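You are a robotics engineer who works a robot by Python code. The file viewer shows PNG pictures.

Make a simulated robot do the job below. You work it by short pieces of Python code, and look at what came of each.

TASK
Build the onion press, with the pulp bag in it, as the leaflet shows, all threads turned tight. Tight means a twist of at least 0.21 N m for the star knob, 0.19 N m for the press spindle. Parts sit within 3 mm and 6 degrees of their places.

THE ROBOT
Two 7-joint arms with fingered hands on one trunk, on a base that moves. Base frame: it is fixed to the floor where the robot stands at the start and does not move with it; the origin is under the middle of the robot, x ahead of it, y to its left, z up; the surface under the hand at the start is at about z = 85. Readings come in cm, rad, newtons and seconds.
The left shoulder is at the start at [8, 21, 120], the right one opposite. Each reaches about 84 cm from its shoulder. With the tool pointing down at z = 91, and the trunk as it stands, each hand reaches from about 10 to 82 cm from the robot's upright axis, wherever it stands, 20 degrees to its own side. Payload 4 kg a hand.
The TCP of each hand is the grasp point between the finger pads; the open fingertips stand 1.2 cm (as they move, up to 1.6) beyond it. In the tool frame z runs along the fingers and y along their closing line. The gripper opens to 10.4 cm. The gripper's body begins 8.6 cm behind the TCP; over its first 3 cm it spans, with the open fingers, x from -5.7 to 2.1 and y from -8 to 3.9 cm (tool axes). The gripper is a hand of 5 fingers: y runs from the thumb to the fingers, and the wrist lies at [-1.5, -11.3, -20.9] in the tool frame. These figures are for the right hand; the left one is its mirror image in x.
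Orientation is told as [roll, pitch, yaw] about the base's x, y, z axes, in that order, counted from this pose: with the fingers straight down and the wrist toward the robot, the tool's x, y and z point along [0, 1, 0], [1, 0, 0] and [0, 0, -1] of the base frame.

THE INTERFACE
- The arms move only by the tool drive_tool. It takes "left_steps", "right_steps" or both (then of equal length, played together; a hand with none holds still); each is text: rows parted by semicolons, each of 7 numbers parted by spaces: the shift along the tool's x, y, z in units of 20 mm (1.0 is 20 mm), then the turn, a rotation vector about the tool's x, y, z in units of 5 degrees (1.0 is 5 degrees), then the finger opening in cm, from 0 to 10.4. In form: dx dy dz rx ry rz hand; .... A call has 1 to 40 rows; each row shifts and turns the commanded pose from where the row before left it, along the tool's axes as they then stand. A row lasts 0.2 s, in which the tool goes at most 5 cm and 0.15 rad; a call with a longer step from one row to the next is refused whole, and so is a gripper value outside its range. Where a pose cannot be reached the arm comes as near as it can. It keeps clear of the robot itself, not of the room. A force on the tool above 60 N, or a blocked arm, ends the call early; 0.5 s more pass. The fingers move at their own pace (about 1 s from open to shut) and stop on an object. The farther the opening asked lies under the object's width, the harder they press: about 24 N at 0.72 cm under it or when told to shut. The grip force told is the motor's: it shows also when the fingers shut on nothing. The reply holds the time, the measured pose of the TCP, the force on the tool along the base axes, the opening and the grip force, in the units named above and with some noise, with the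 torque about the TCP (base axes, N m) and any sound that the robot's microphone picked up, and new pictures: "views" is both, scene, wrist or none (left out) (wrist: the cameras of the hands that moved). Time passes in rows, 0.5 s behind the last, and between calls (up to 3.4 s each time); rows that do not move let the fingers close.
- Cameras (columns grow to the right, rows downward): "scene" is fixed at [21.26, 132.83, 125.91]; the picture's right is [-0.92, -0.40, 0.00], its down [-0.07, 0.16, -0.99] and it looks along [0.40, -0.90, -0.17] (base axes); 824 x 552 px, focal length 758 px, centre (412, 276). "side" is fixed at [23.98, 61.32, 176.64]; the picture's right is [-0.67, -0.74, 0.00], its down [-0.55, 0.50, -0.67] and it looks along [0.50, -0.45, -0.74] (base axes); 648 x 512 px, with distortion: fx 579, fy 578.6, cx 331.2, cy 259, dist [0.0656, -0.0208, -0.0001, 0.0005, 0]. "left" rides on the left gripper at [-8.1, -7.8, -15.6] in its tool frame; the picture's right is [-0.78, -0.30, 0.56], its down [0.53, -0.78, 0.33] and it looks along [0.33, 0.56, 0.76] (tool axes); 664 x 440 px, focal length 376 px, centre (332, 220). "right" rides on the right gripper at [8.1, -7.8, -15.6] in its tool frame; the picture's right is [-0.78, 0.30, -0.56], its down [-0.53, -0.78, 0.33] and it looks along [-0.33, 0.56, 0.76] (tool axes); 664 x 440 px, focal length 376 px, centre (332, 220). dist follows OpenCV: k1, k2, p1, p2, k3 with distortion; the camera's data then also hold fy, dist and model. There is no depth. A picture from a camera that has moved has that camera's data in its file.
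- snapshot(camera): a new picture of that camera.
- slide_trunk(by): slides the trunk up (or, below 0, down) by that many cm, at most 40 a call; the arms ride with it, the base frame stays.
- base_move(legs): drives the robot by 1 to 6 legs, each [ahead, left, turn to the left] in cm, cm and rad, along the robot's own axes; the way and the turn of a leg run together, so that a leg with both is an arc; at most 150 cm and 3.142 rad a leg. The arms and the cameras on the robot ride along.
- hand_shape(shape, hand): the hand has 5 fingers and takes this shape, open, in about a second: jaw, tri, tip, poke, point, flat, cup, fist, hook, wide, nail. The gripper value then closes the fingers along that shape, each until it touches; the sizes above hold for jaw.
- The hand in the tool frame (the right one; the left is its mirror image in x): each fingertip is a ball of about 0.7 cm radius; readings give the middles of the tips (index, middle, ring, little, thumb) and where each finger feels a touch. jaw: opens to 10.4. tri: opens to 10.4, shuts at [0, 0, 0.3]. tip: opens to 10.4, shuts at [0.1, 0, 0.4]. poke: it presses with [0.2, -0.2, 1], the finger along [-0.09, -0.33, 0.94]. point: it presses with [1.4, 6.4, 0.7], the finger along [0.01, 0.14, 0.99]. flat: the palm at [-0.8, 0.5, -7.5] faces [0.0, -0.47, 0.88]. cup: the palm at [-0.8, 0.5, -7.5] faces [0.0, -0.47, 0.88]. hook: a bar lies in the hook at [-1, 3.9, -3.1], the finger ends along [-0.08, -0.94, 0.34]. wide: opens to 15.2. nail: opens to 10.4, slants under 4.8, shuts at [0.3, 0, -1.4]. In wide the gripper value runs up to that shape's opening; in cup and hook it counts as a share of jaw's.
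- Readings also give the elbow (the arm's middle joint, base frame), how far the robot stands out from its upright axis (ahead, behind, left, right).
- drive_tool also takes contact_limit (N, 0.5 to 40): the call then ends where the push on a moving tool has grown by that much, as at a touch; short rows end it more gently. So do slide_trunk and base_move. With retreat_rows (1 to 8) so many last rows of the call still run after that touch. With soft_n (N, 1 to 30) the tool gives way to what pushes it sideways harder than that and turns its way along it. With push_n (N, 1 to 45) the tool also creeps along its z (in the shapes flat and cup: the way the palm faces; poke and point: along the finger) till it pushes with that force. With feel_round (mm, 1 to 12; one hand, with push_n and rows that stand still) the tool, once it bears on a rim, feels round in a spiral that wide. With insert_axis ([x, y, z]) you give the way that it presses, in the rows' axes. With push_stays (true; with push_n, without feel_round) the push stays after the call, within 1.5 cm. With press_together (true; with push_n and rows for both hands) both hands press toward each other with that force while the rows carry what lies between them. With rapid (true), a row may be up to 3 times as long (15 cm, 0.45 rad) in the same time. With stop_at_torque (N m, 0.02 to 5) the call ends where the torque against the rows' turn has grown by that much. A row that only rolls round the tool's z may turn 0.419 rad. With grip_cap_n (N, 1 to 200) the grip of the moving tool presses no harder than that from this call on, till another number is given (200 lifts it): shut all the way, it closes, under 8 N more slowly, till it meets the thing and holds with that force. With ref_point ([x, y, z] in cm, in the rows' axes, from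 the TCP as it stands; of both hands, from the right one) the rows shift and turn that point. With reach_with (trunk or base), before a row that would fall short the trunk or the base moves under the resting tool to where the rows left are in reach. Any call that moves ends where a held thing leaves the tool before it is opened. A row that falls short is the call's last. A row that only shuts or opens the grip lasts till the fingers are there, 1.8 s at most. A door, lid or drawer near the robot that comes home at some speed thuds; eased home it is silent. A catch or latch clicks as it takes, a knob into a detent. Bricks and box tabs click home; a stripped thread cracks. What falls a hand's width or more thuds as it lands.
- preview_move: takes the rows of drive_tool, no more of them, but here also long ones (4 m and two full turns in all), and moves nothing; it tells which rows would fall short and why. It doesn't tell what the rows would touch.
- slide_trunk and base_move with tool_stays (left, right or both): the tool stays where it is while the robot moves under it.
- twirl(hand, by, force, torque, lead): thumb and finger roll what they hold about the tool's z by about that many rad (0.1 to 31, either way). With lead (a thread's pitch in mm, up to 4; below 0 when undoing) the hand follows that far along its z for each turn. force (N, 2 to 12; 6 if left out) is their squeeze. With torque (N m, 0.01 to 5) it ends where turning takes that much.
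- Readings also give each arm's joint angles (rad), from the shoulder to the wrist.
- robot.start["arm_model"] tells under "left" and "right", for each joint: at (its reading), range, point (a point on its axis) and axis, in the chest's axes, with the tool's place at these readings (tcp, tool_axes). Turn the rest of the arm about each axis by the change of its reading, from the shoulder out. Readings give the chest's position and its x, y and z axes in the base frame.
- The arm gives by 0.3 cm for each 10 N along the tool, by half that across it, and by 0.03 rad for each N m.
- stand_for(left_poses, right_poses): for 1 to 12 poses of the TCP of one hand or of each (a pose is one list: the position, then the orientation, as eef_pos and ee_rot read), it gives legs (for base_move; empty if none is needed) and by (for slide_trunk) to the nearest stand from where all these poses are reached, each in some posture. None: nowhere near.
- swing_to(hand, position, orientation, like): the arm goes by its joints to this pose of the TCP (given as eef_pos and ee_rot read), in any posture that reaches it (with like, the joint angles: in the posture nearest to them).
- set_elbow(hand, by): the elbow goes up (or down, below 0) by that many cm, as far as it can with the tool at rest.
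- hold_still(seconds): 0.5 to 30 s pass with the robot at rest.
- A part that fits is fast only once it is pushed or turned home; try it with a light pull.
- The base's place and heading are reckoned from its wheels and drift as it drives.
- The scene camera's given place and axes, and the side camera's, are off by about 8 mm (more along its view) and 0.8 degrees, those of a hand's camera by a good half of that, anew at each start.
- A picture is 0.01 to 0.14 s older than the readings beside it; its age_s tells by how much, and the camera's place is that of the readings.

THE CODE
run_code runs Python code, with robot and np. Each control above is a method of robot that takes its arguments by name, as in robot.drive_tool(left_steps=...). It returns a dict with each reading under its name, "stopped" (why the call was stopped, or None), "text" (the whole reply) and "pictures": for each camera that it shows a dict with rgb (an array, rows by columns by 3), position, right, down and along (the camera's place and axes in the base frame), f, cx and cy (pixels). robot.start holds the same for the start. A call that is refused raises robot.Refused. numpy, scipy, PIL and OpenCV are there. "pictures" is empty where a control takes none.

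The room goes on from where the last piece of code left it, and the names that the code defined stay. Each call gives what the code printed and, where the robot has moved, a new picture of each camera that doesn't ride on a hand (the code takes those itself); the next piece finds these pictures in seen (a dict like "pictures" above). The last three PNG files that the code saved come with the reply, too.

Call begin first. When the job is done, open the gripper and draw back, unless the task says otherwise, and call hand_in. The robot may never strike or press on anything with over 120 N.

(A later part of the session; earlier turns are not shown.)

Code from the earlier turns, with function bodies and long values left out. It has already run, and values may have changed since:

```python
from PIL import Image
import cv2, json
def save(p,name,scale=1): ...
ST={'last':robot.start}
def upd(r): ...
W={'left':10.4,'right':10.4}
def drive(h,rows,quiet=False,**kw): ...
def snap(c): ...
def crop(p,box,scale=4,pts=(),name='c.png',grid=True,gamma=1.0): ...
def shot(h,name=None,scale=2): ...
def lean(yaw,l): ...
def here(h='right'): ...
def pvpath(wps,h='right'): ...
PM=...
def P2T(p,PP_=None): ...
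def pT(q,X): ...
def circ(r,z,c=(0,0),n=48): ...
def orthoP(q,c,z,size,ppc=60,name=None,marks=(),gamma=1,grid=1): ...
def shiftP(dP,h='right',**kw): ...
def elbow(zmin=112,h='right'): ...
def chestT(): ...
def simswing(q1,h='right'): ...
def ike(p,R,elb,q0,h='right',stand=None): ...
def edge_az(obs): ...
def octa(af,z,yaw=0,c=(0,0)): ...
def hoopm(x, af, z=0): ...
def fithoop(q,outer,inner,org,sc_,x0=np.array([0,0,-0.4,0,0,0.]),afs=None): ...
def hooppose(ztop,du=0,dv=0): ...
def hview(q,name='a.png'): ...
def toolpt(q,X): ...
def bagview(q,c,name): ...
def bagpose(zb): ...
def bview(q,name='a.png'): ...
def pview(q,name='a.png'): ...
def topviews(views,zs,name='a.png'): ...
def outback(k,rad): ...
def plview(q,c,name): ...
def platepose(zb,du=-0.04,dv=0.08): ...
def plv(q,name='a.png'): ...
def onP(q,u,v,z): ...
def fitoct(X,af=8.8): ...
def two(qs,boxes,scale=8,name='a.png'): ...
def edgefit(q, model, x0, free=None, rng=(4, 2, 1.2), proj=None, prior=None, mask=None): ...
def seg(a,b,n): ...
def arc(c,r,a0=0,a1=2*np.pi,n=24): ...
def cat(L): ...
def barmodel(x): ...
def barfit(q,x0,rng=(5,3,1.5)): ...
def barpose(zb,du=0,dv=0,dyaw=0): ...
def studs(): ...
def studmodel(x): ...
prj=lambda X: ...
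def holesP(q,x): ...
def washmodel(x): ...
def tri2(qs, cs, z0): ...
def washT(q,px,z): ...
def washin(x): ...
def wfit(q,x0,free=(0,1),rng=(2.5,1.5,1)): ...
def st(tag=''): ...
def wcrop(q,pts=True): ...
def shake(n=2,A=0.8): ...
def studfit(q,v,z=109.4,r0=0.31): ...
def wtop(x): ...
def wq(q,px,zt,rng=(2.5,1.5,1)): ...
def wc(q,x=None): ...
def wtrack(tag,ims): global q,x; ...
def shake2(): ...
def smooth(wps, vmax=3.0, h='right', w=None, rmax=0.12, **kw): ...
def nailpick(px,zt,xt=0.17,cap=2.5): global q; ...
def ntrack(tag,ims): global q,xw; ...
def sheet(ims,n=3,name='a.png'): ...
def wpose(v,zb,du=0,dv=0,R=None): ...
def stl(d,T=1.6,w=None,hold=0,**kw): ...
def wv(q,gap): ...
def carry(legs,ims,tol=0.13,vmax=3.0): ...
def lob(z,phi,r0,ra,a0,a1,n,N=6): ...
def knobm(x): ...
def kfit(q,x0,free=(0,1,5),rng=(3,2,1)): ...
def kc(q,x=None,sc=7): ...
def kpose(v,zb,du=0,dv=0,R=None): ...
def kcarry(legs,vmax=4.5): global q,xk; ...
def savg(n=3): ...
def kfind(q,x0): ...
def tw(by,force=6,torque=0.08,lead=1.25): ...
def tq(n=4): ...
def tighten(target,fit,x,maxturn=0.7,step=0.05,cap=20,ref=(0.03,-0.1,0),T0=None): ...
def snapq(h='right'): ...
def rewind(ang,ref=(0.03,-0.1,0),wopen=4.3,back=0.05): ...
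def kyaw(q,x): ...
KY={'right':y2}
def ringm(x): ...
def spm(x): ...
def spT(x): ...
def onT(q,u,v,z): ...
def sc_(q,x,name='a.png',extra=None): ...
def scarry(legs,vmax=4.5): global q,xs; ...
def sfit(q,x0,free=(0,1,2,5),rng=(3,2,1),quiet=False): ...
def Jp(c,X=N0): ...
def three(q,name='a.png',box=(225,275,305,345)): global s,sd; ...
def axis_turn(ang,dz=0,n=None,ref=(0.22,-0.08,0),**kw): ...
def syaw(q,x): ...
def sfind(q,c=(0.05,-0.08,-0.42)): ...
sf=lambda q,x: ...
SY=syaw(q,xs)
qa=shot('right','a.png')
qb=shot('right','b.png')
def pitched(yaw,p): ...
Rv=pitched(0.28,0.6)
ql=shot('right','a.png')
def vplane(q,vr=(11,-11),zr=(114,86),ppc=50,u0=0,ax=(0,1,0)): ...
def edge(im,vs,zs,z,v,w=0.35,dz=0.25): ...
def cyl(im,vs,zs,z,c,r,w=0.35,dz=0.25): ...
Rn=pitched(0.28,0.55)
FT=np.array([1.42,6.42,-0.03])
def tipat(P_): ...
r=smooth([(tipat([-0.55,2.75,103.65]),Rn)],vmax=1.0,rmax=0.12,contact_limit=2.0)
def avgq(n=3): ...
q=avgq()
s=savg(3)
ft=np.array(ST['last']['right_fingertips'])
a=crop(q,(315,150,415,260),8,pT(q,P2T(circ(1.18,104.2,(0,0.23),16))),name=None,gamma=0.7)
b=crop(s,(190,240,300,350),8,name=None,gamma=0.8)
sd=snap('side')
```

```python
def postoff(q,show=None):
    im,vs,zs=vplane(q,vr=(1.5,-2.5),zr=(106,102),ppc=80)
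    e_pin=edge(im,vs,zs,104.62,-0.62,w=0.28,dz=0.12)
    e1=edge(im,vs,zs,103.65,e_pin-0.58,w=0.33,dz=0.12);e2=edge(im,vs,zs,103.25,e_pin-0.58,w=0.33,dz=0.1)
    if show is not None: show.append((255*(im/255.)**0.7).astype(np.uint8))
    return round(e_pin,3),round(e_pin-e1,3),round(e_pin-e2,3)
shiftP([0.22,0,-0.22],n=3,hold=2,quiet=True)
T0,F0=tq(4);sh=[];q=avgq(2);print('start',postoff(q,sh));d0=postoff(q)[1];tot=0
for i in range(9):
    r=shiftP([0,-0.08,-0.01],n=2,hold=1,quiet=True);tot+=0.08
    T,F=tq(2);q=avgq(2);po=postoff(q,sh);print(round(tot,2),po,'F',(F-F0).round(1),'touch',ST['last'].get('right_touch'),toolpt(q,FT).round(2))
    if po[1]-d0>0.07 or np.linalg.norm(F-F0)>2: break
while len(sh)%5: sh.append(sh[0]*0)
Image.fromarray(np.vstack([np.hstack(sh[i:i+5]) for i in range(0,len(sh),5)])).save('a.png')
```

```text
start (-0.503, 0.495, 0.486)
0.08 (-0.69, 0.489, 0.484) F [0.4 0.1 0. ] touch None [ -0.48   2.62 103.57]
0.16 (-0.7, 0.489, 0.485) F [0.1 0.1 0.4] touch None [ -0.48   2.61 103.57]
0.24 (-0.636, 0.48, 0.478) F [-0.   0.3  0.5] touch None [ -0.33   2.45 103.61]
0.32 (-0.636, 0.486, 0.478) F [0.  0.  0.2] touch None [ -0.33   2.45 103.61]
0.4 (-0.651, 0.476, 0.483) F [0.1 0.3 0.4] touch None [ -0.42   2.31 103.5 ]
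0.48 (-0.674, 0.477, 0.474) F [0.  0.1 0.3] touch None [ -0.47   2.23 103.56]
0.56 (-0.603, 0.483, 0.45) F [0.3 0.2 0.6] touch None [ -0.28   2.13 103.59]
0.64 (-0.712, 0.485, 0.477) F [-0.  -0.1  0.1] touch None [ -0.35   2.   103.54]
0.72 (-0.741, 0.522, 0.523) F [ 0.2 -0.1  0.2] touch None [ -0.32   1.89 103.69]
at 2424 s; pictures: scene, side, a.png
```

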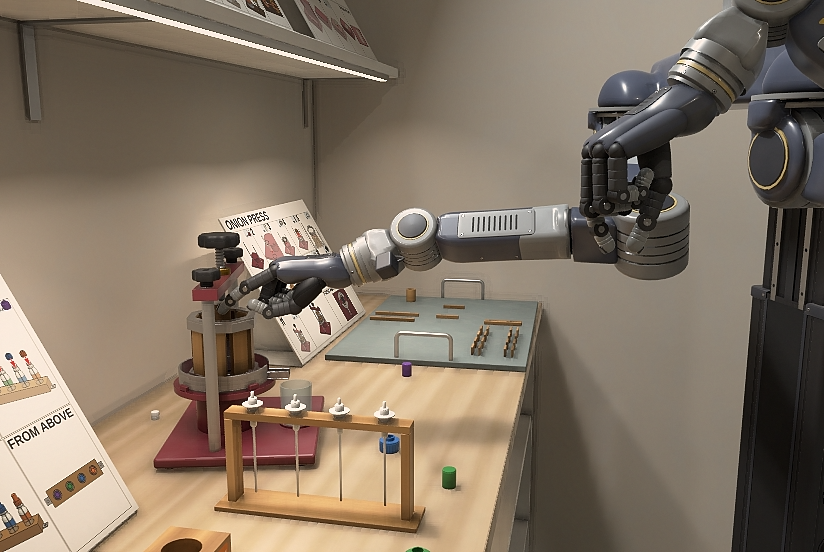

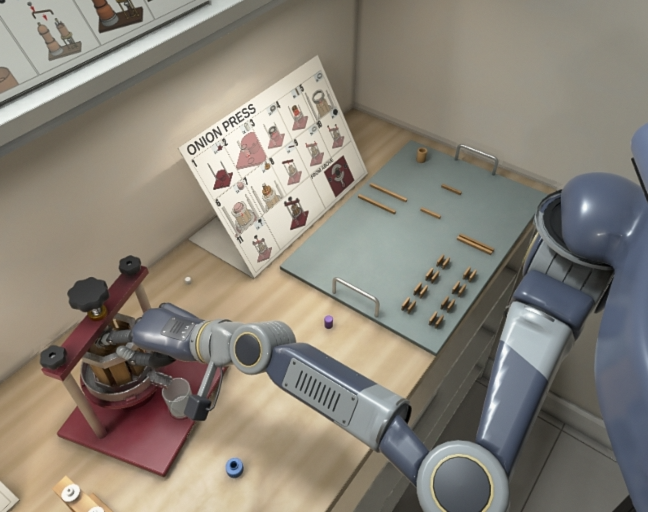

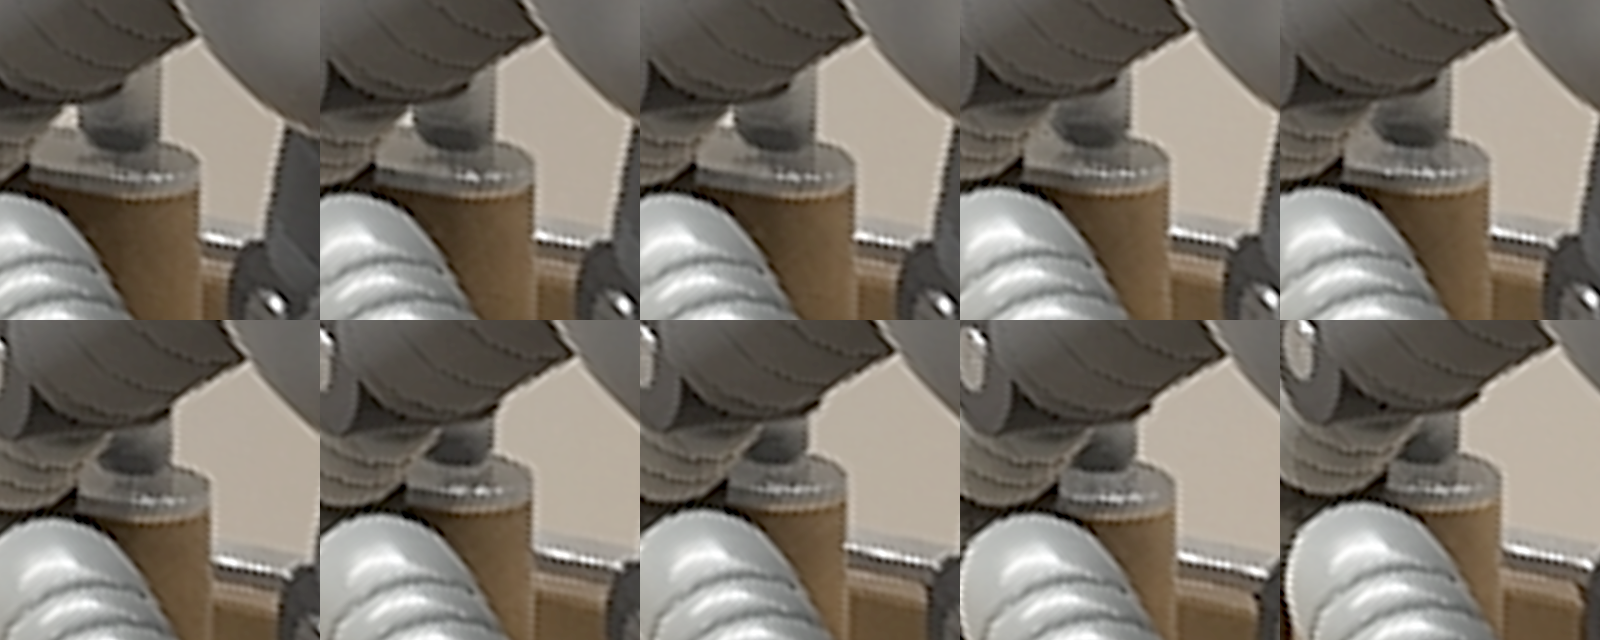

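```python
def postoff(q,show=None):
    im,vs,zs=vplane(q,vr=(1.5,-2.5),zr=(106,102),ppc=80)
    e_pin=edge(im,vs,zs,104.52,-0.66,w=0.22,dz=0.07)
    e1=edge(im,vs,zs,103.65,e_pin-0.62,w=0.3,dz=0.12);e2=edge(im,vs,zs,103.25,e_pin-0.62,w=0.3,dz=0.1)
    if show is not None: show.append((255*(im/255.)**0.7).astype(np.uint8))
    return round(e_pin,3),round(e_pin-e1,3),round(e_pin-e2,3)
sh=[];print(postoff(q,sh));tot=0
for i in range(3):
    r=shiftP([0,-0.065,-0.015],n=2,hold=1,quiet=True);tot+=0.065
    T,F=tq(2);q=avgq(2);po=postoff(q,sh);print(round(tot,2),po,'F',(F-F0).round(1),'touch',ST['last'].get('right_touch'),toolpt(q,FT).round(2))
    if po[1]>0.70 or np.linalg.norm(F-F0)>2: break
shiftP([0,0.55,0],n=4,hold=2,quiet=True);q=avgq(2);print('off',postoff(q,sh))
Image.fromarray(np.hstack(sh)).save('a.png')
s=savg(3);crop(s,(180,260,290,380),8,name='b.png',gamma=0.8)
```

```text
(-0.739, 0.524, 0.525)
0.07 (-0.801, 0.572, 0.573) F [ 0.4 -0.2  0.2] touch None [ -0.41   1.78 103.68]
0.13 (-0.798, 0.578, 0.579) F [-0.1  0.1  0.2] touch None [ -0.41   1.78 103.68]
0.2 (-0.585, 0.667, 0.675) F [ 0.4 -0.1  0.1] touch None [ -0.28   1.89 103.58]
off (-0.772, 0.675, 0.674)
at 2432 s; pictures: scene, side, a.png, b.png
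```

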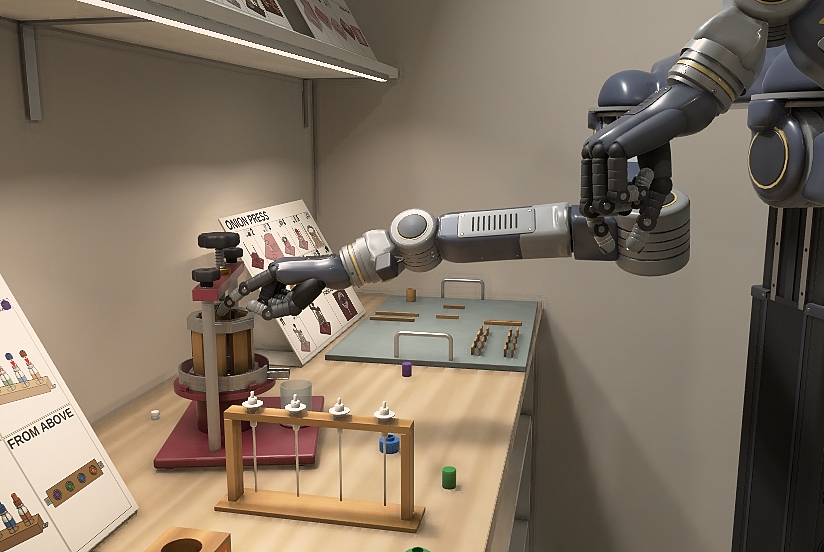

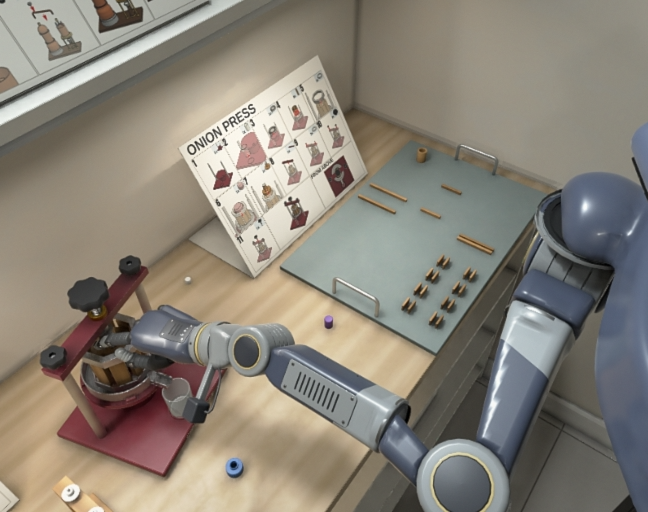

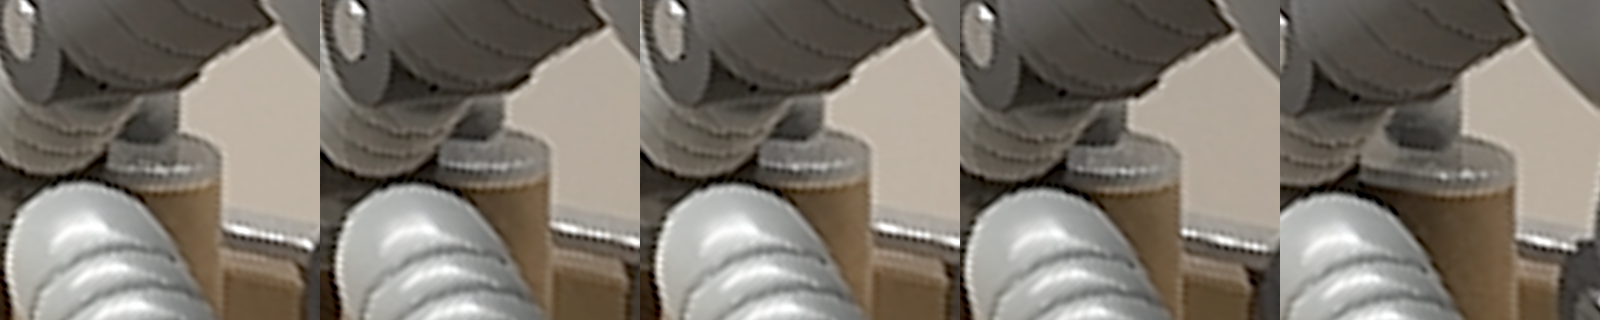

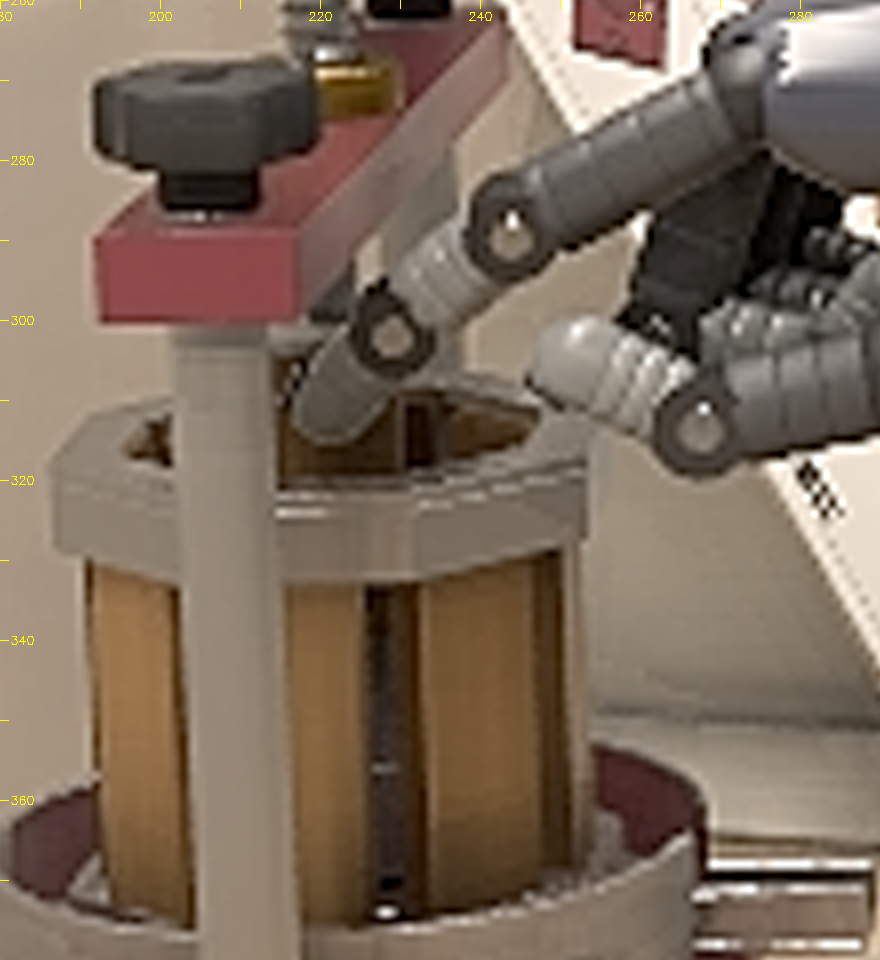

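```python
r=smooth([(tipat([-3.2,2.6,104.4]),Rn)],vmax=1.2,rmax=0.12,contact_limit=2.5);print(r['stopped'])
r=smooth([(tipat([-8,2.0,106]),Rn)],vmax=2.5,rmax=0.12);print(r['stopped'])
r=smooth([(P2T([-13.5,-7,101.5]),Rv)],vmax=3,rmax=0.12);print(r['stopped'])
qm=avgq(4);save(qm,'b.png',2)
im,vs,zs=vplane(qm,ppc=45)
def showplane(im,vr,zr,ppc,name):
    im2=(255*(im/255.)**0.75).astype(np.uint8).copy()
    for v in range(int(vr[1])+1,int(vr[0])):
        x=int(round((vr[0]-v)*ppc));cv2.line(im2,(x,0),(x,10),(255,255,0),1);cv2.putText(im2,str(v),(x-6,24),0,0.4,(255,255,0),1)
    for z in range(int(zr[1])+1,int(zr[0])):
        y=int(round((zr[0]-z)*ppc));cv2.line(im2,(0,y),(10,y),(255,255,0),1);cv2.putText(im2,str(z),(12,y+4),0,0.4,(255,255,0),1)
    Image.fromarray(im2).save(name)
showplane(im,(11,-11),(114,86),45,'a.png')
for z in (88,90,94,97): print(z,'L',cyl(im,vs,zs,z,8.8,0.77,0.45),'R',cyl(im,vs,zs,z,-8.8,0.77,0.45))
print('pin',cyl(im,vs,zs,105.3,-0.1,0.47),'nut',cyl(im,vs,zs,108.2,-0.1,1.27,dz=0.12),'post',cyl(im,vs,zs,103.7,0.0,1.18,dz=0.15),cyl(im,vs,zs,103.3,0.0,1.18,dz=0.15))
s=savg(8);ims,us,zs2=vplane(s,vr=(8,-8),zr=(114,88),ppc=45,ax=(1,0,0));showplane(ims,(8,-8),(114,88),45,'c.png')
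print('scene post edge',edge(ims,us,zs2,104.4,-1.2,0.3,0.3),'pin edge',edge(ims,us,zs2,106,-0.53,0.2,0.2))
```

```text
None
None
None
88 L (8.892, 0.777) R (-8.756, 0.796)
90 L (8.938, 0.821) R (-8.744, 0.784)
94 L (8.883, 0.767) R (-8.724, 0.762)
97 L (8.889, 0.777) R (-8.752, 0.784)
pin (-0.024, 0.472) nut (-0.026, 1.291) post (0.073, 1.188) (0.074, 1.187)
scene post edge -1.1750262555917905 pin edge -0.5778148117708571
at 2446 s; pictures: scene, side, b.png, a.png, c.png
```

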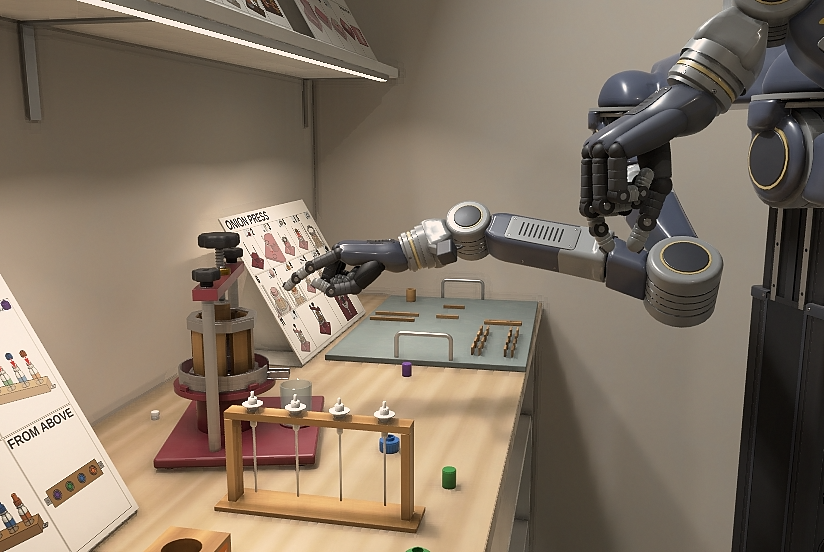

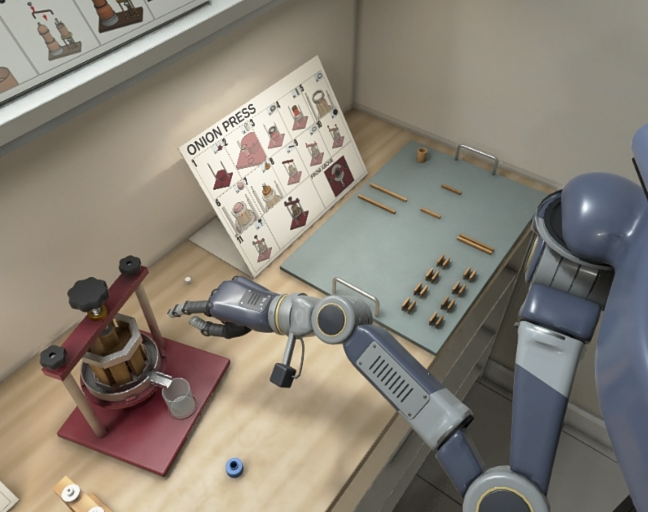

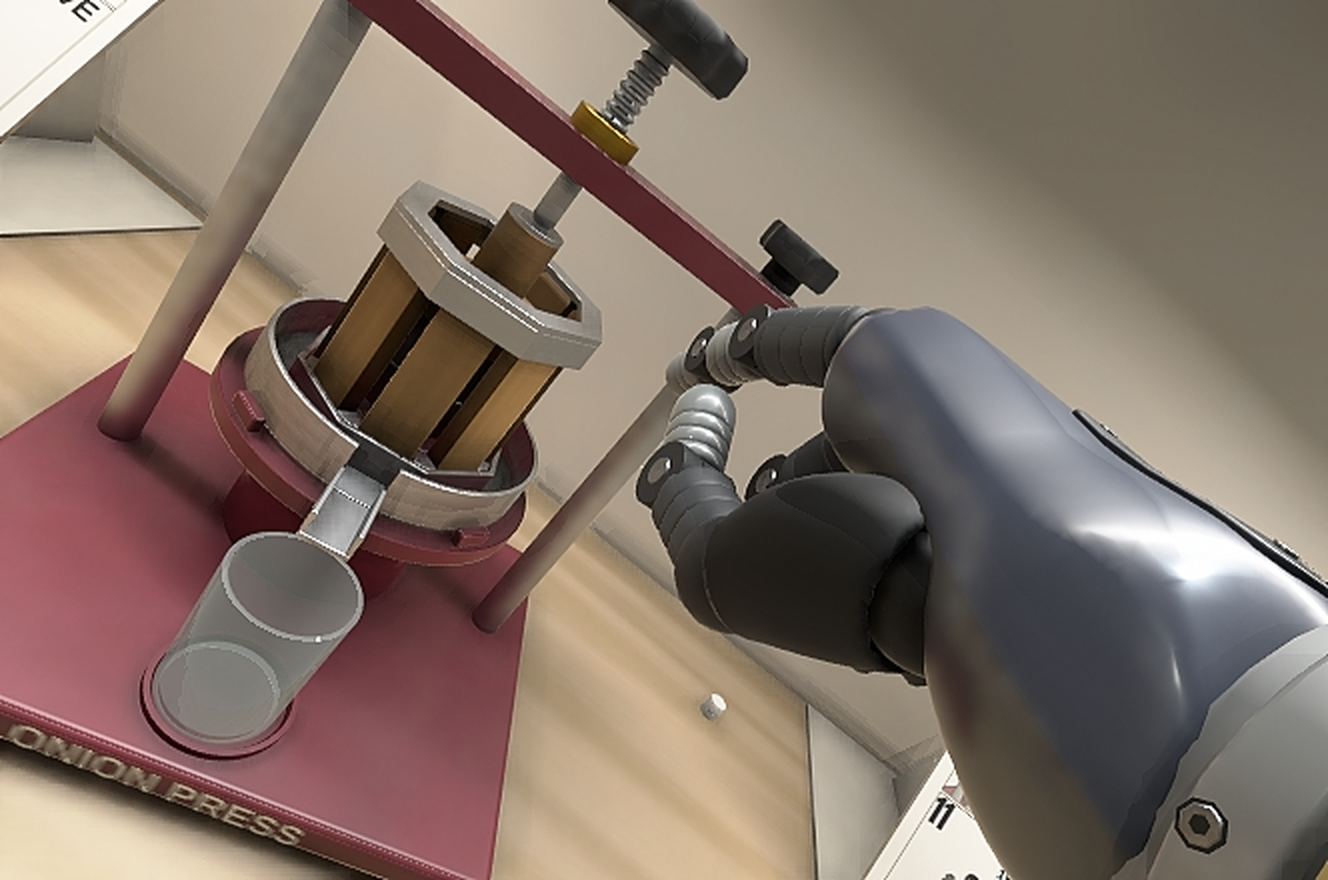

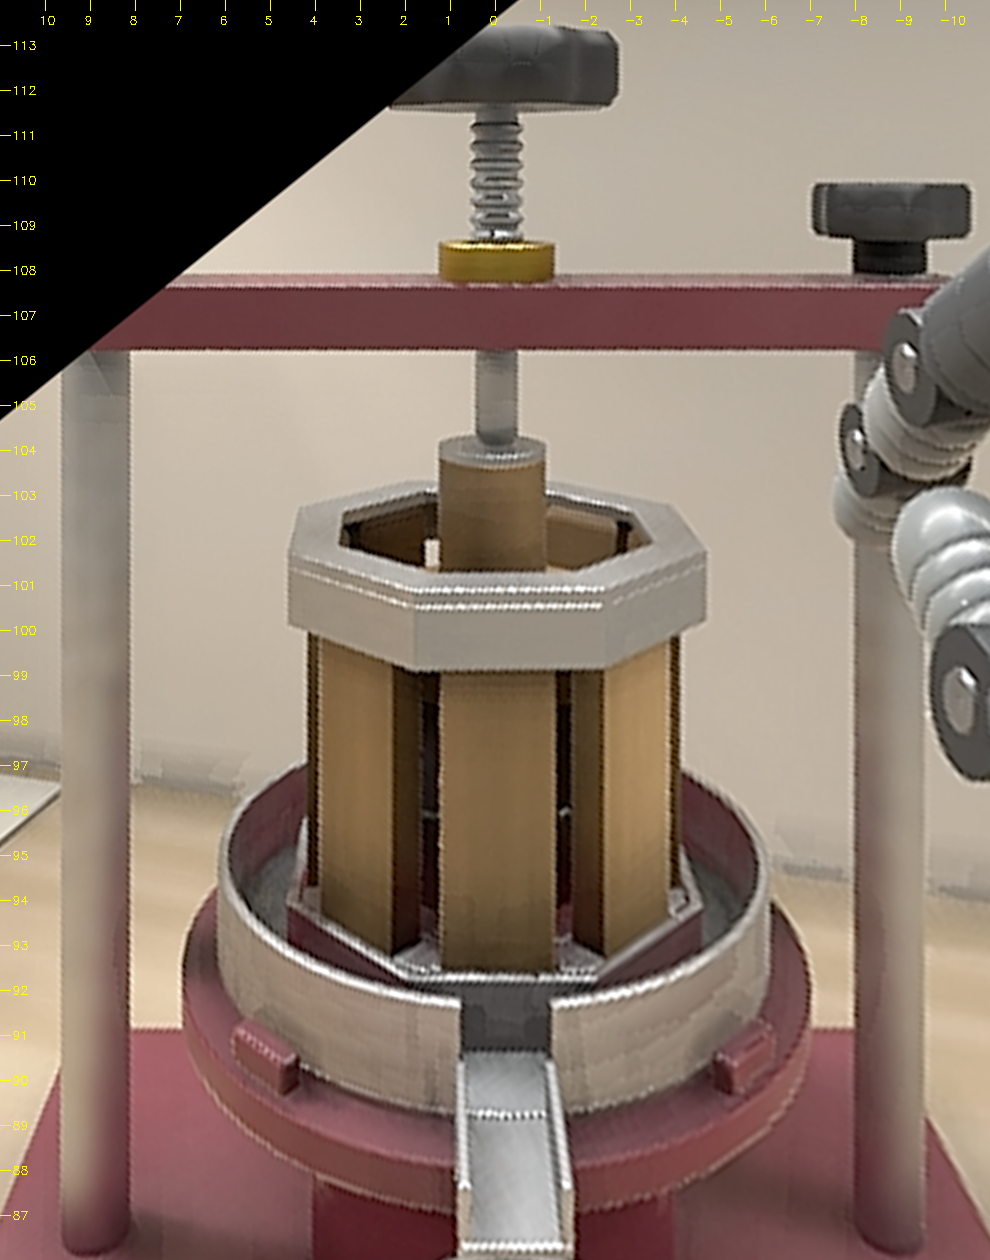

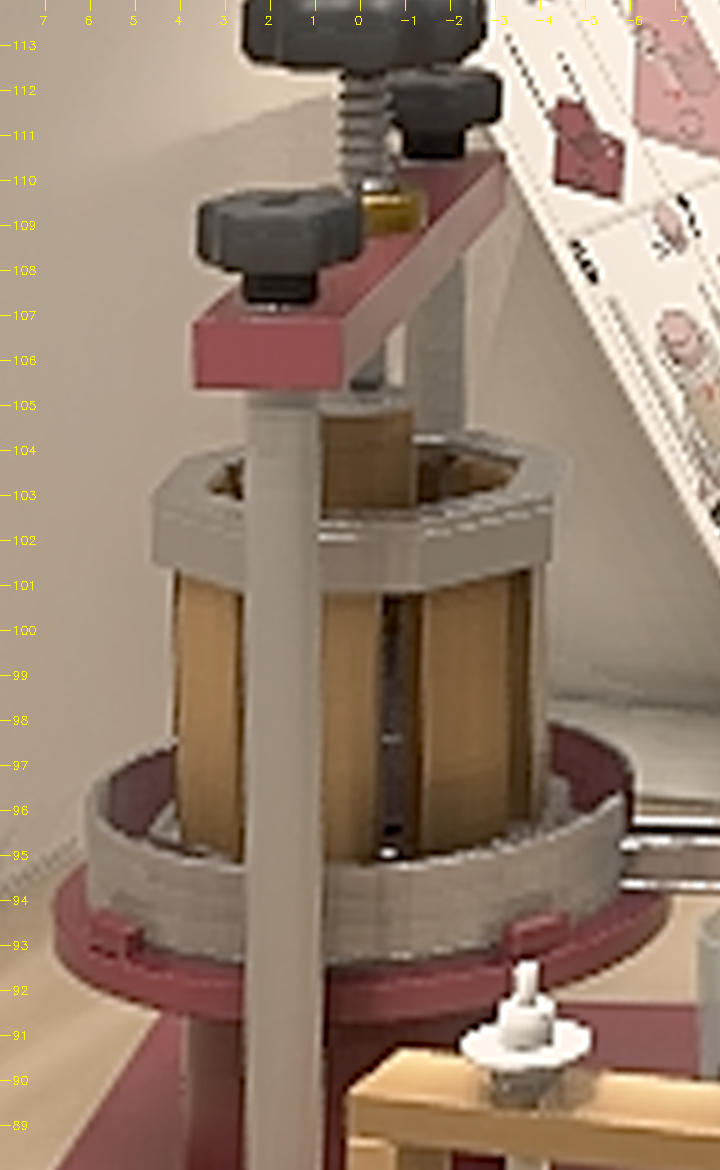

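```python
print(PM['ring'])
zr=PM['ring'][2]
rows=[]
for qq in (qa,qb,qm):
    rim=lambda x:arc([x[0],x[1],x[2]],x[3],n=32)
    rows.append(np.hstack([orthoP(qq,(-9.6,0),z,7,60,marks=circ(r_,z,(-9.6,0),24)[:,:2],gamma=0.8) for z,r_ in ((zr,2.35),(92.6,2.15))]))
Image.fromarray(np.hstack([np.vstack([r_[:,:420] for r_ in rows]),np.vstack([r_[:,420:] for r_ in rows])])).save('a.png')
ims_=[]
for qq in (qm,ql):
    c=pT(qq,P2T([0,-8.84,108.3]))[0];ims_.append(crop(qq,(c[0]-30,c[1]-30,c[0]+30,c[1]+30),9,name=None,gamma=0.6))
ims_.append(crop(s,(190,240,250,300),9,name=None,gamma=0.6))
Image.fromarray(np.hstack([i[:530,:530] for i in ims_])).save('b.png')
```

```text
[-9.62, 0, 86.65]
at 2446 s; pictures: a.png, b.png
```

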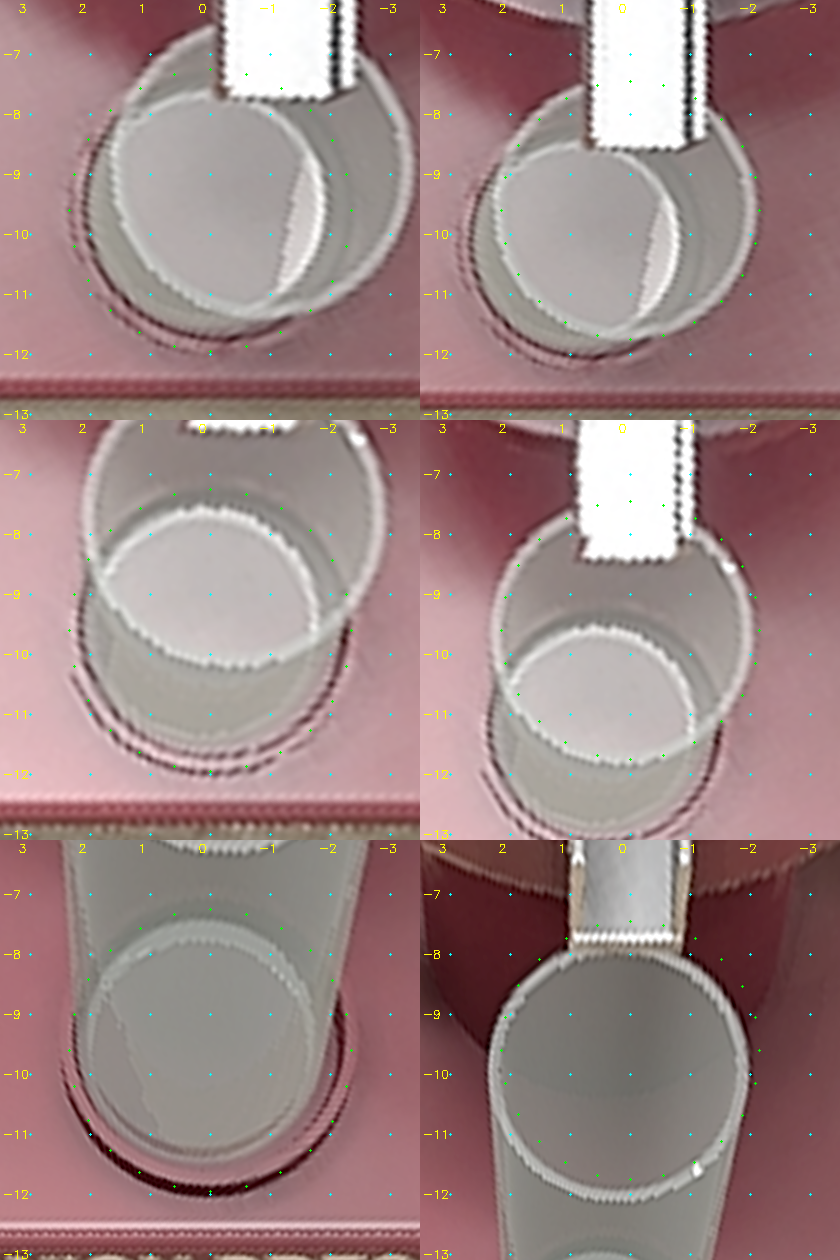

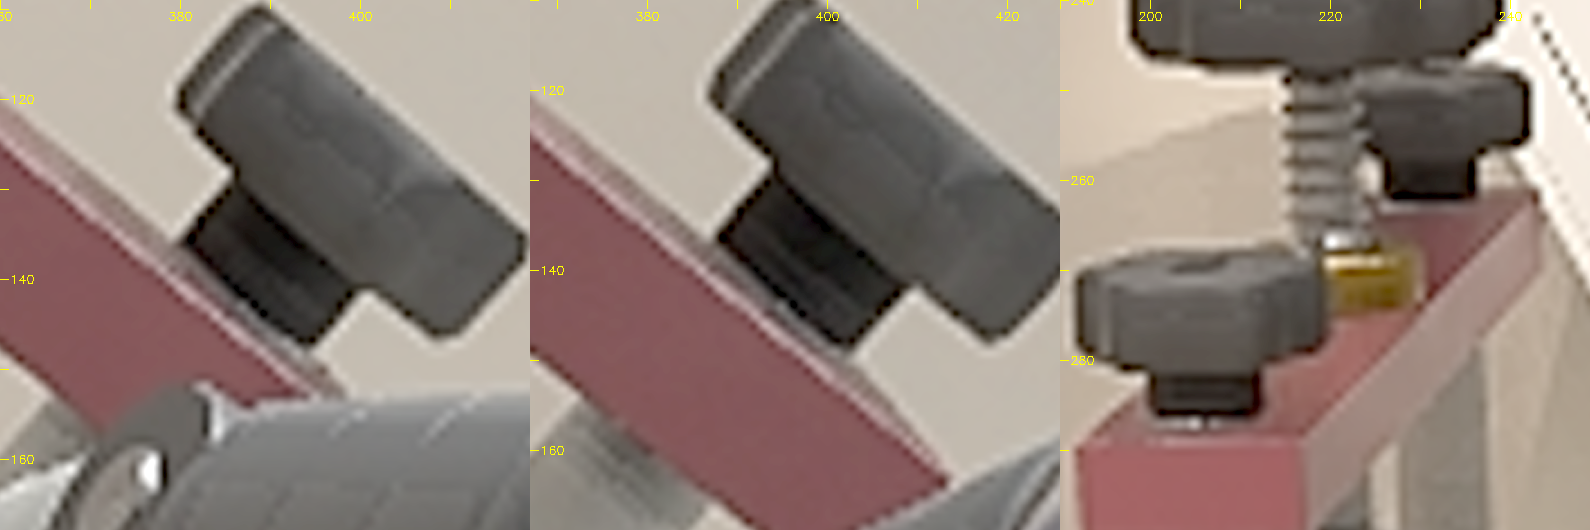

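```python
r=smooth([(P2T([-18,-10,108]),None),(np.array([72,0,112.]),lean(0.1,0))],vmax=6,rmax=0.25);print(r['stopped']);elbow(108)
r=upd(robot.hand_shape(shape='jaw',hand='right'));W['right']=10.4;print(r['right_width'],r['stopped'])
pvpath([(np.array([60,-25,114.]),lean(-0.3,0))],'right')
r=smooth([(np.array([60,-25,114.]),lean(-0.3,0))],vmax=7,rmax=0.25);print(r['stopped'],here()[0]);elbow(108)
drive('left',[[0,0,0,0,0,0,w] for w in (3,5,7,7,7)],quiet=True);print(ST['last']['left_width'],ST['last']['stopped'])
upd(robot.hold_still(seconds=3))
P0=robot.start['pictures'];print(P0.keys())
s=savg(3);sd=snap('side')
Image.fromarray(np.vstack([P0['scene']['rgb'][180:,:640],s['rgb'][180:,:640]])).resize((1280,1488)).save('a.png')
Image.fromarray(np.hstack([P0['side']['rgb'],sd['rgb']])).save('b.png')
```

```text
None
joints [-0.642, 1.66, 1.162, 2.251, -1.265, -1.648, -1.262] elbow [ 53.42  25.3  126.04]
9.49 None
every row is in reach
None [ 59.96 -25.01 113.95]
joints [0.469, 1.897, 1.237, 2.114, -1.403, -1.881, -1.822] elbow [ 68.68  -1.32 132.9 ]
7.03 None
dict_keys(['scene', 'right', 'left', 'side'])
at 2466 s; pictures: scene, side, a.png, b.png
```

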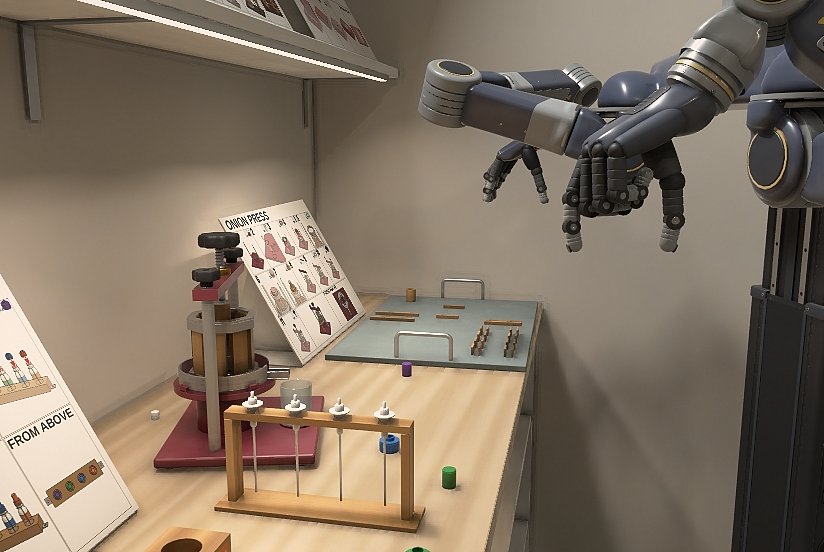

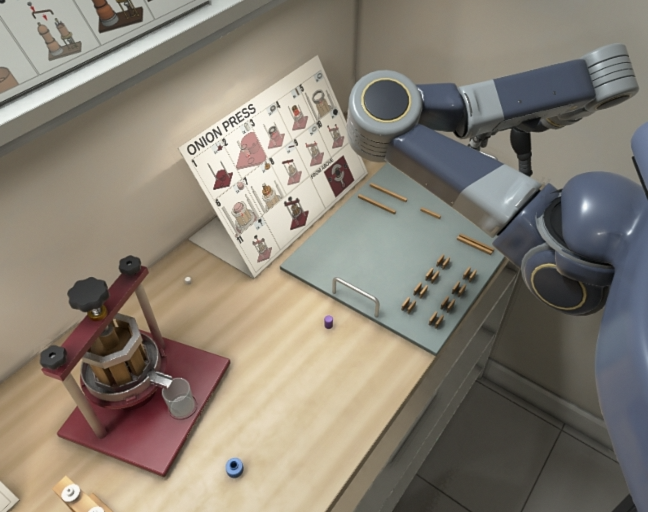

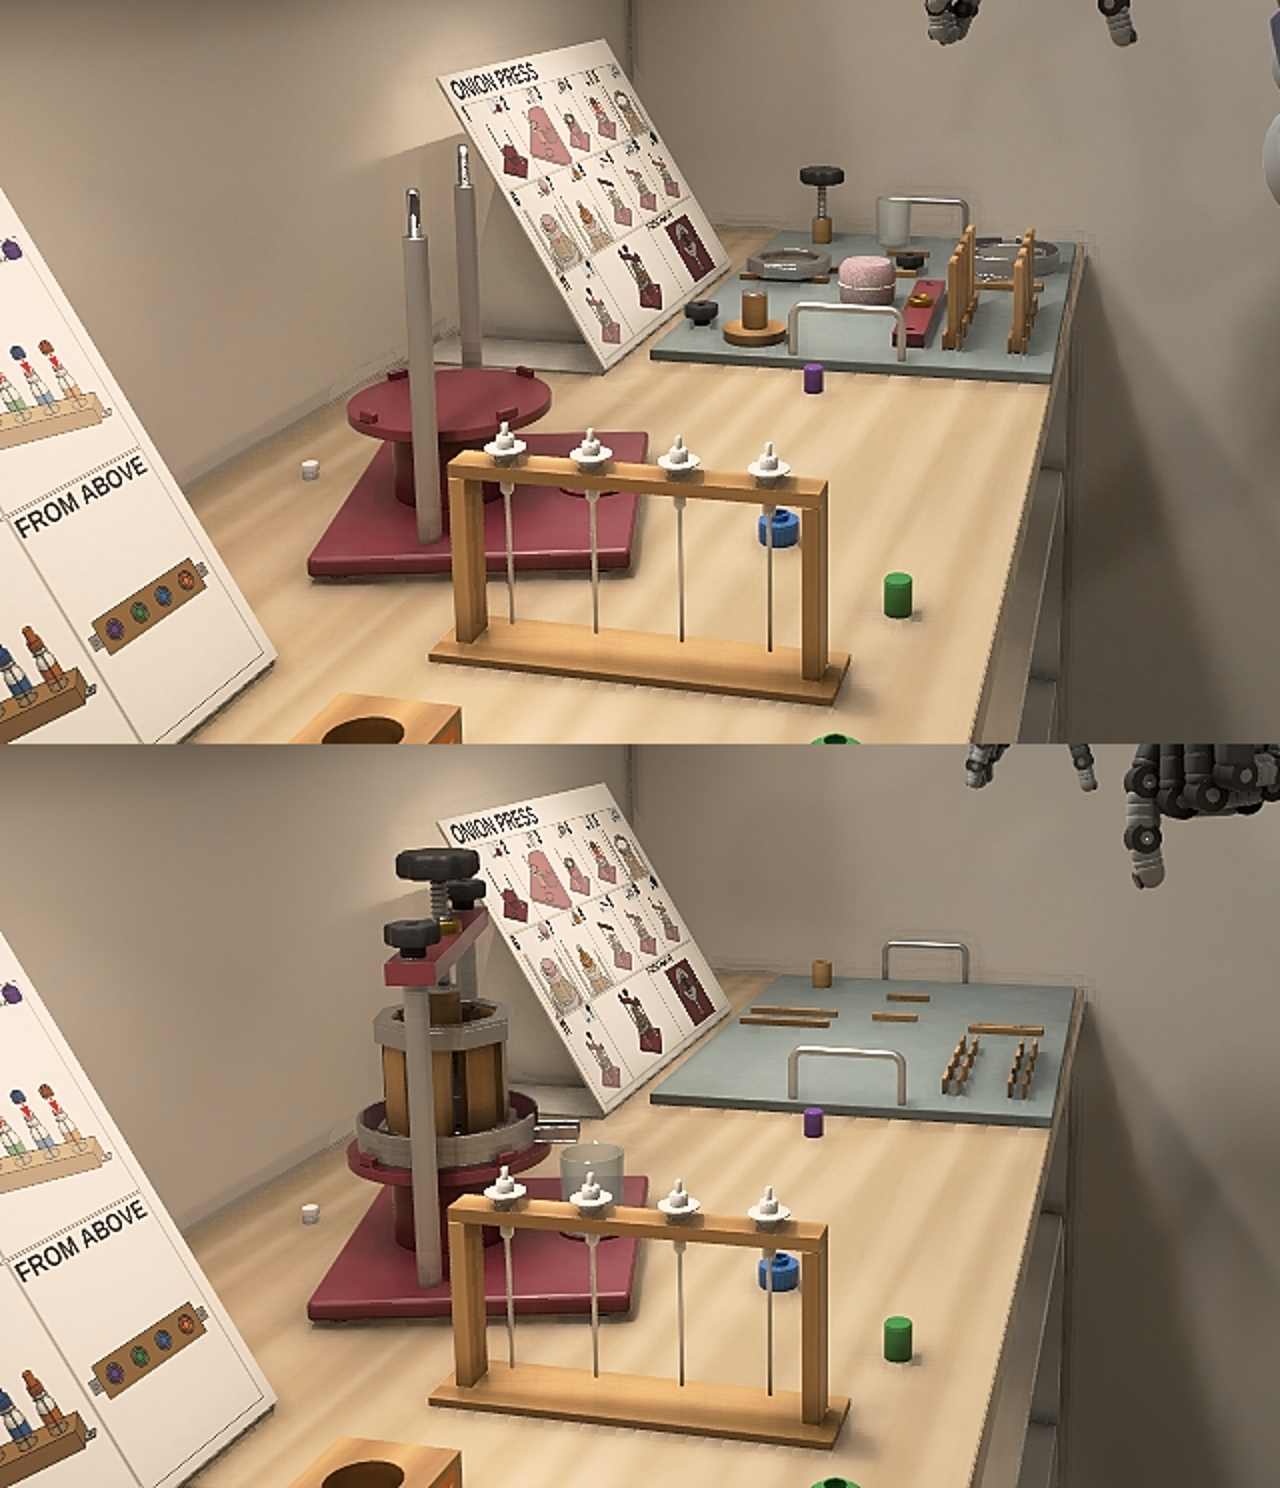

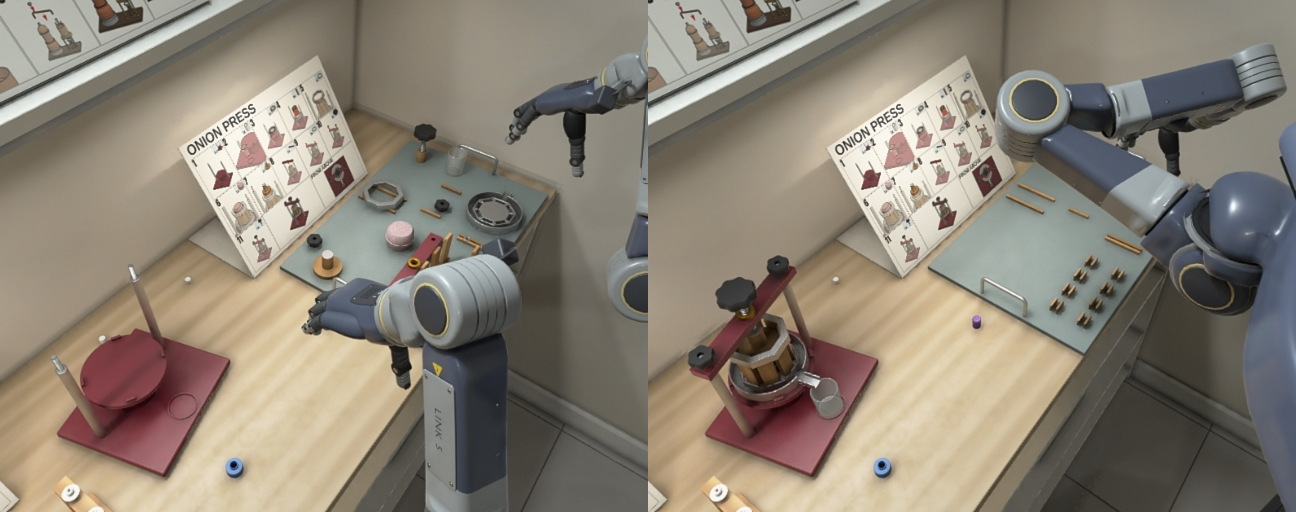

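```python
def lobfit(qq,c,z,N,r0,ra):
    m=lambda x:(lob(z,x[2],r0,ra,0,2*np.pi*47/48,48,N=N)[0]+[x[0],x[1],0],lob(z,x[2],r0,ra,0,2*np.pi*47/48,48,N=N)[1])
    best=None
    for ph in np.arange(0,2*np.pi/N,0.1):
        x,e,n,t=edgefit(qq,m,[c[0],c[1],ph],proj=lambda X:pT(qq,X),rng=(3,2,1));sc=n/(0.15+e)
        if best is None or sc>best[0]: best=(sc,x,e,n)
    return round(best[1][2]%(2*np.pi/N),3),best[2],best[3]
for qq in (qa,qb):
    print('left',lobfit(qq,P2T([0,8.8,0]),110.2,6,1.506,0.101),'was',round(KY['left']%(np.pi/3),3),'| spindle',lobfit(qq,P2T([0,-0.1,0]),113.25,8,2.42,0.15),'was',round(SY,3))
print(ST['last']['text'])
```

```text
left (np.float64(0.362), np.float64(0.23), 47) was 0.363 | spindle (np.float64(0.671), np.float64(0.15), 42) was 0.675
left (np.float64(0.368), np.float64(0.22), 44) was 0.363 | spindle (np.float64(0.667), np.float64(0.2), 43) was 0.675
time_s: 2465.1
left_eef_pos: [31.76, 61.42, 116.62]
left_ee_rot: [0.001, 0.0, 0.411]
left_contact_force: [0.0, 0.1, 0.8]
left_mean force: [-0.04, 0.01, 0.06]
left_torque: [-0.01, 0.01, 0.02]
left_width: 7.03
left_grip_force: 0.0
left_shape: tip
left_fingertips: [[0.0, 4.19, 0.34], [0.9, -0.28, -4.74], [2.53, -0.7, -5.43], [3.59, -0.9, -6.15], [-0.03, -4.3, 0.29]]
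left_joint angles: [1.562, 1.477, -0.745, 2.25, 1.721, -1.696, 0.482]
left_elbow: [-2.28, 65.08, 119.53]
right_eef_pos: [63.81, -12.23, 113.95]
right_ee_rot: [0.002, 0.005, -0.097]
right_contact_force: [-0.2, 0.4, 0.2]
right_mean force: [-0.05, -0.27, -0.09]
right_torque: [-0.02, 0.01, 0.01]
right_width: 9.59
right_grip_force: 0.0
right_shape: jaw
right_fingertips: [[0.65, 5.82, 0.22], [-1.1, 5.92, 0.38], [-2.67, 5.85, 0.01], [-4.29, 5.69, -1.91], [0.01, -5.93, 0.19]]
right_joint angles: [0.469, 1.897, 1.237, 2.114, -1.403, -1.881, -1.822]
right_elbow: [67.5, 12.76, 132.9]
trunk travel left (down, up): [-61.4, 22.6]
robot x, y, heading: [21.17, 19.42, 0.612]
stands out: [41.2, 27.0, 57.4, 58.6]
chest position: [21.24, 19.74, 123.89]
chest axes: [[0.8191, 0.5736, -0.0015], [-0.5736, 0.8191, -0.0001], [0.0012, 0.0009, 1.0]]
at 2466 s; pictures: none, as the robot has not moved
```

Request:
hand_in()

```text
Handed in.
```

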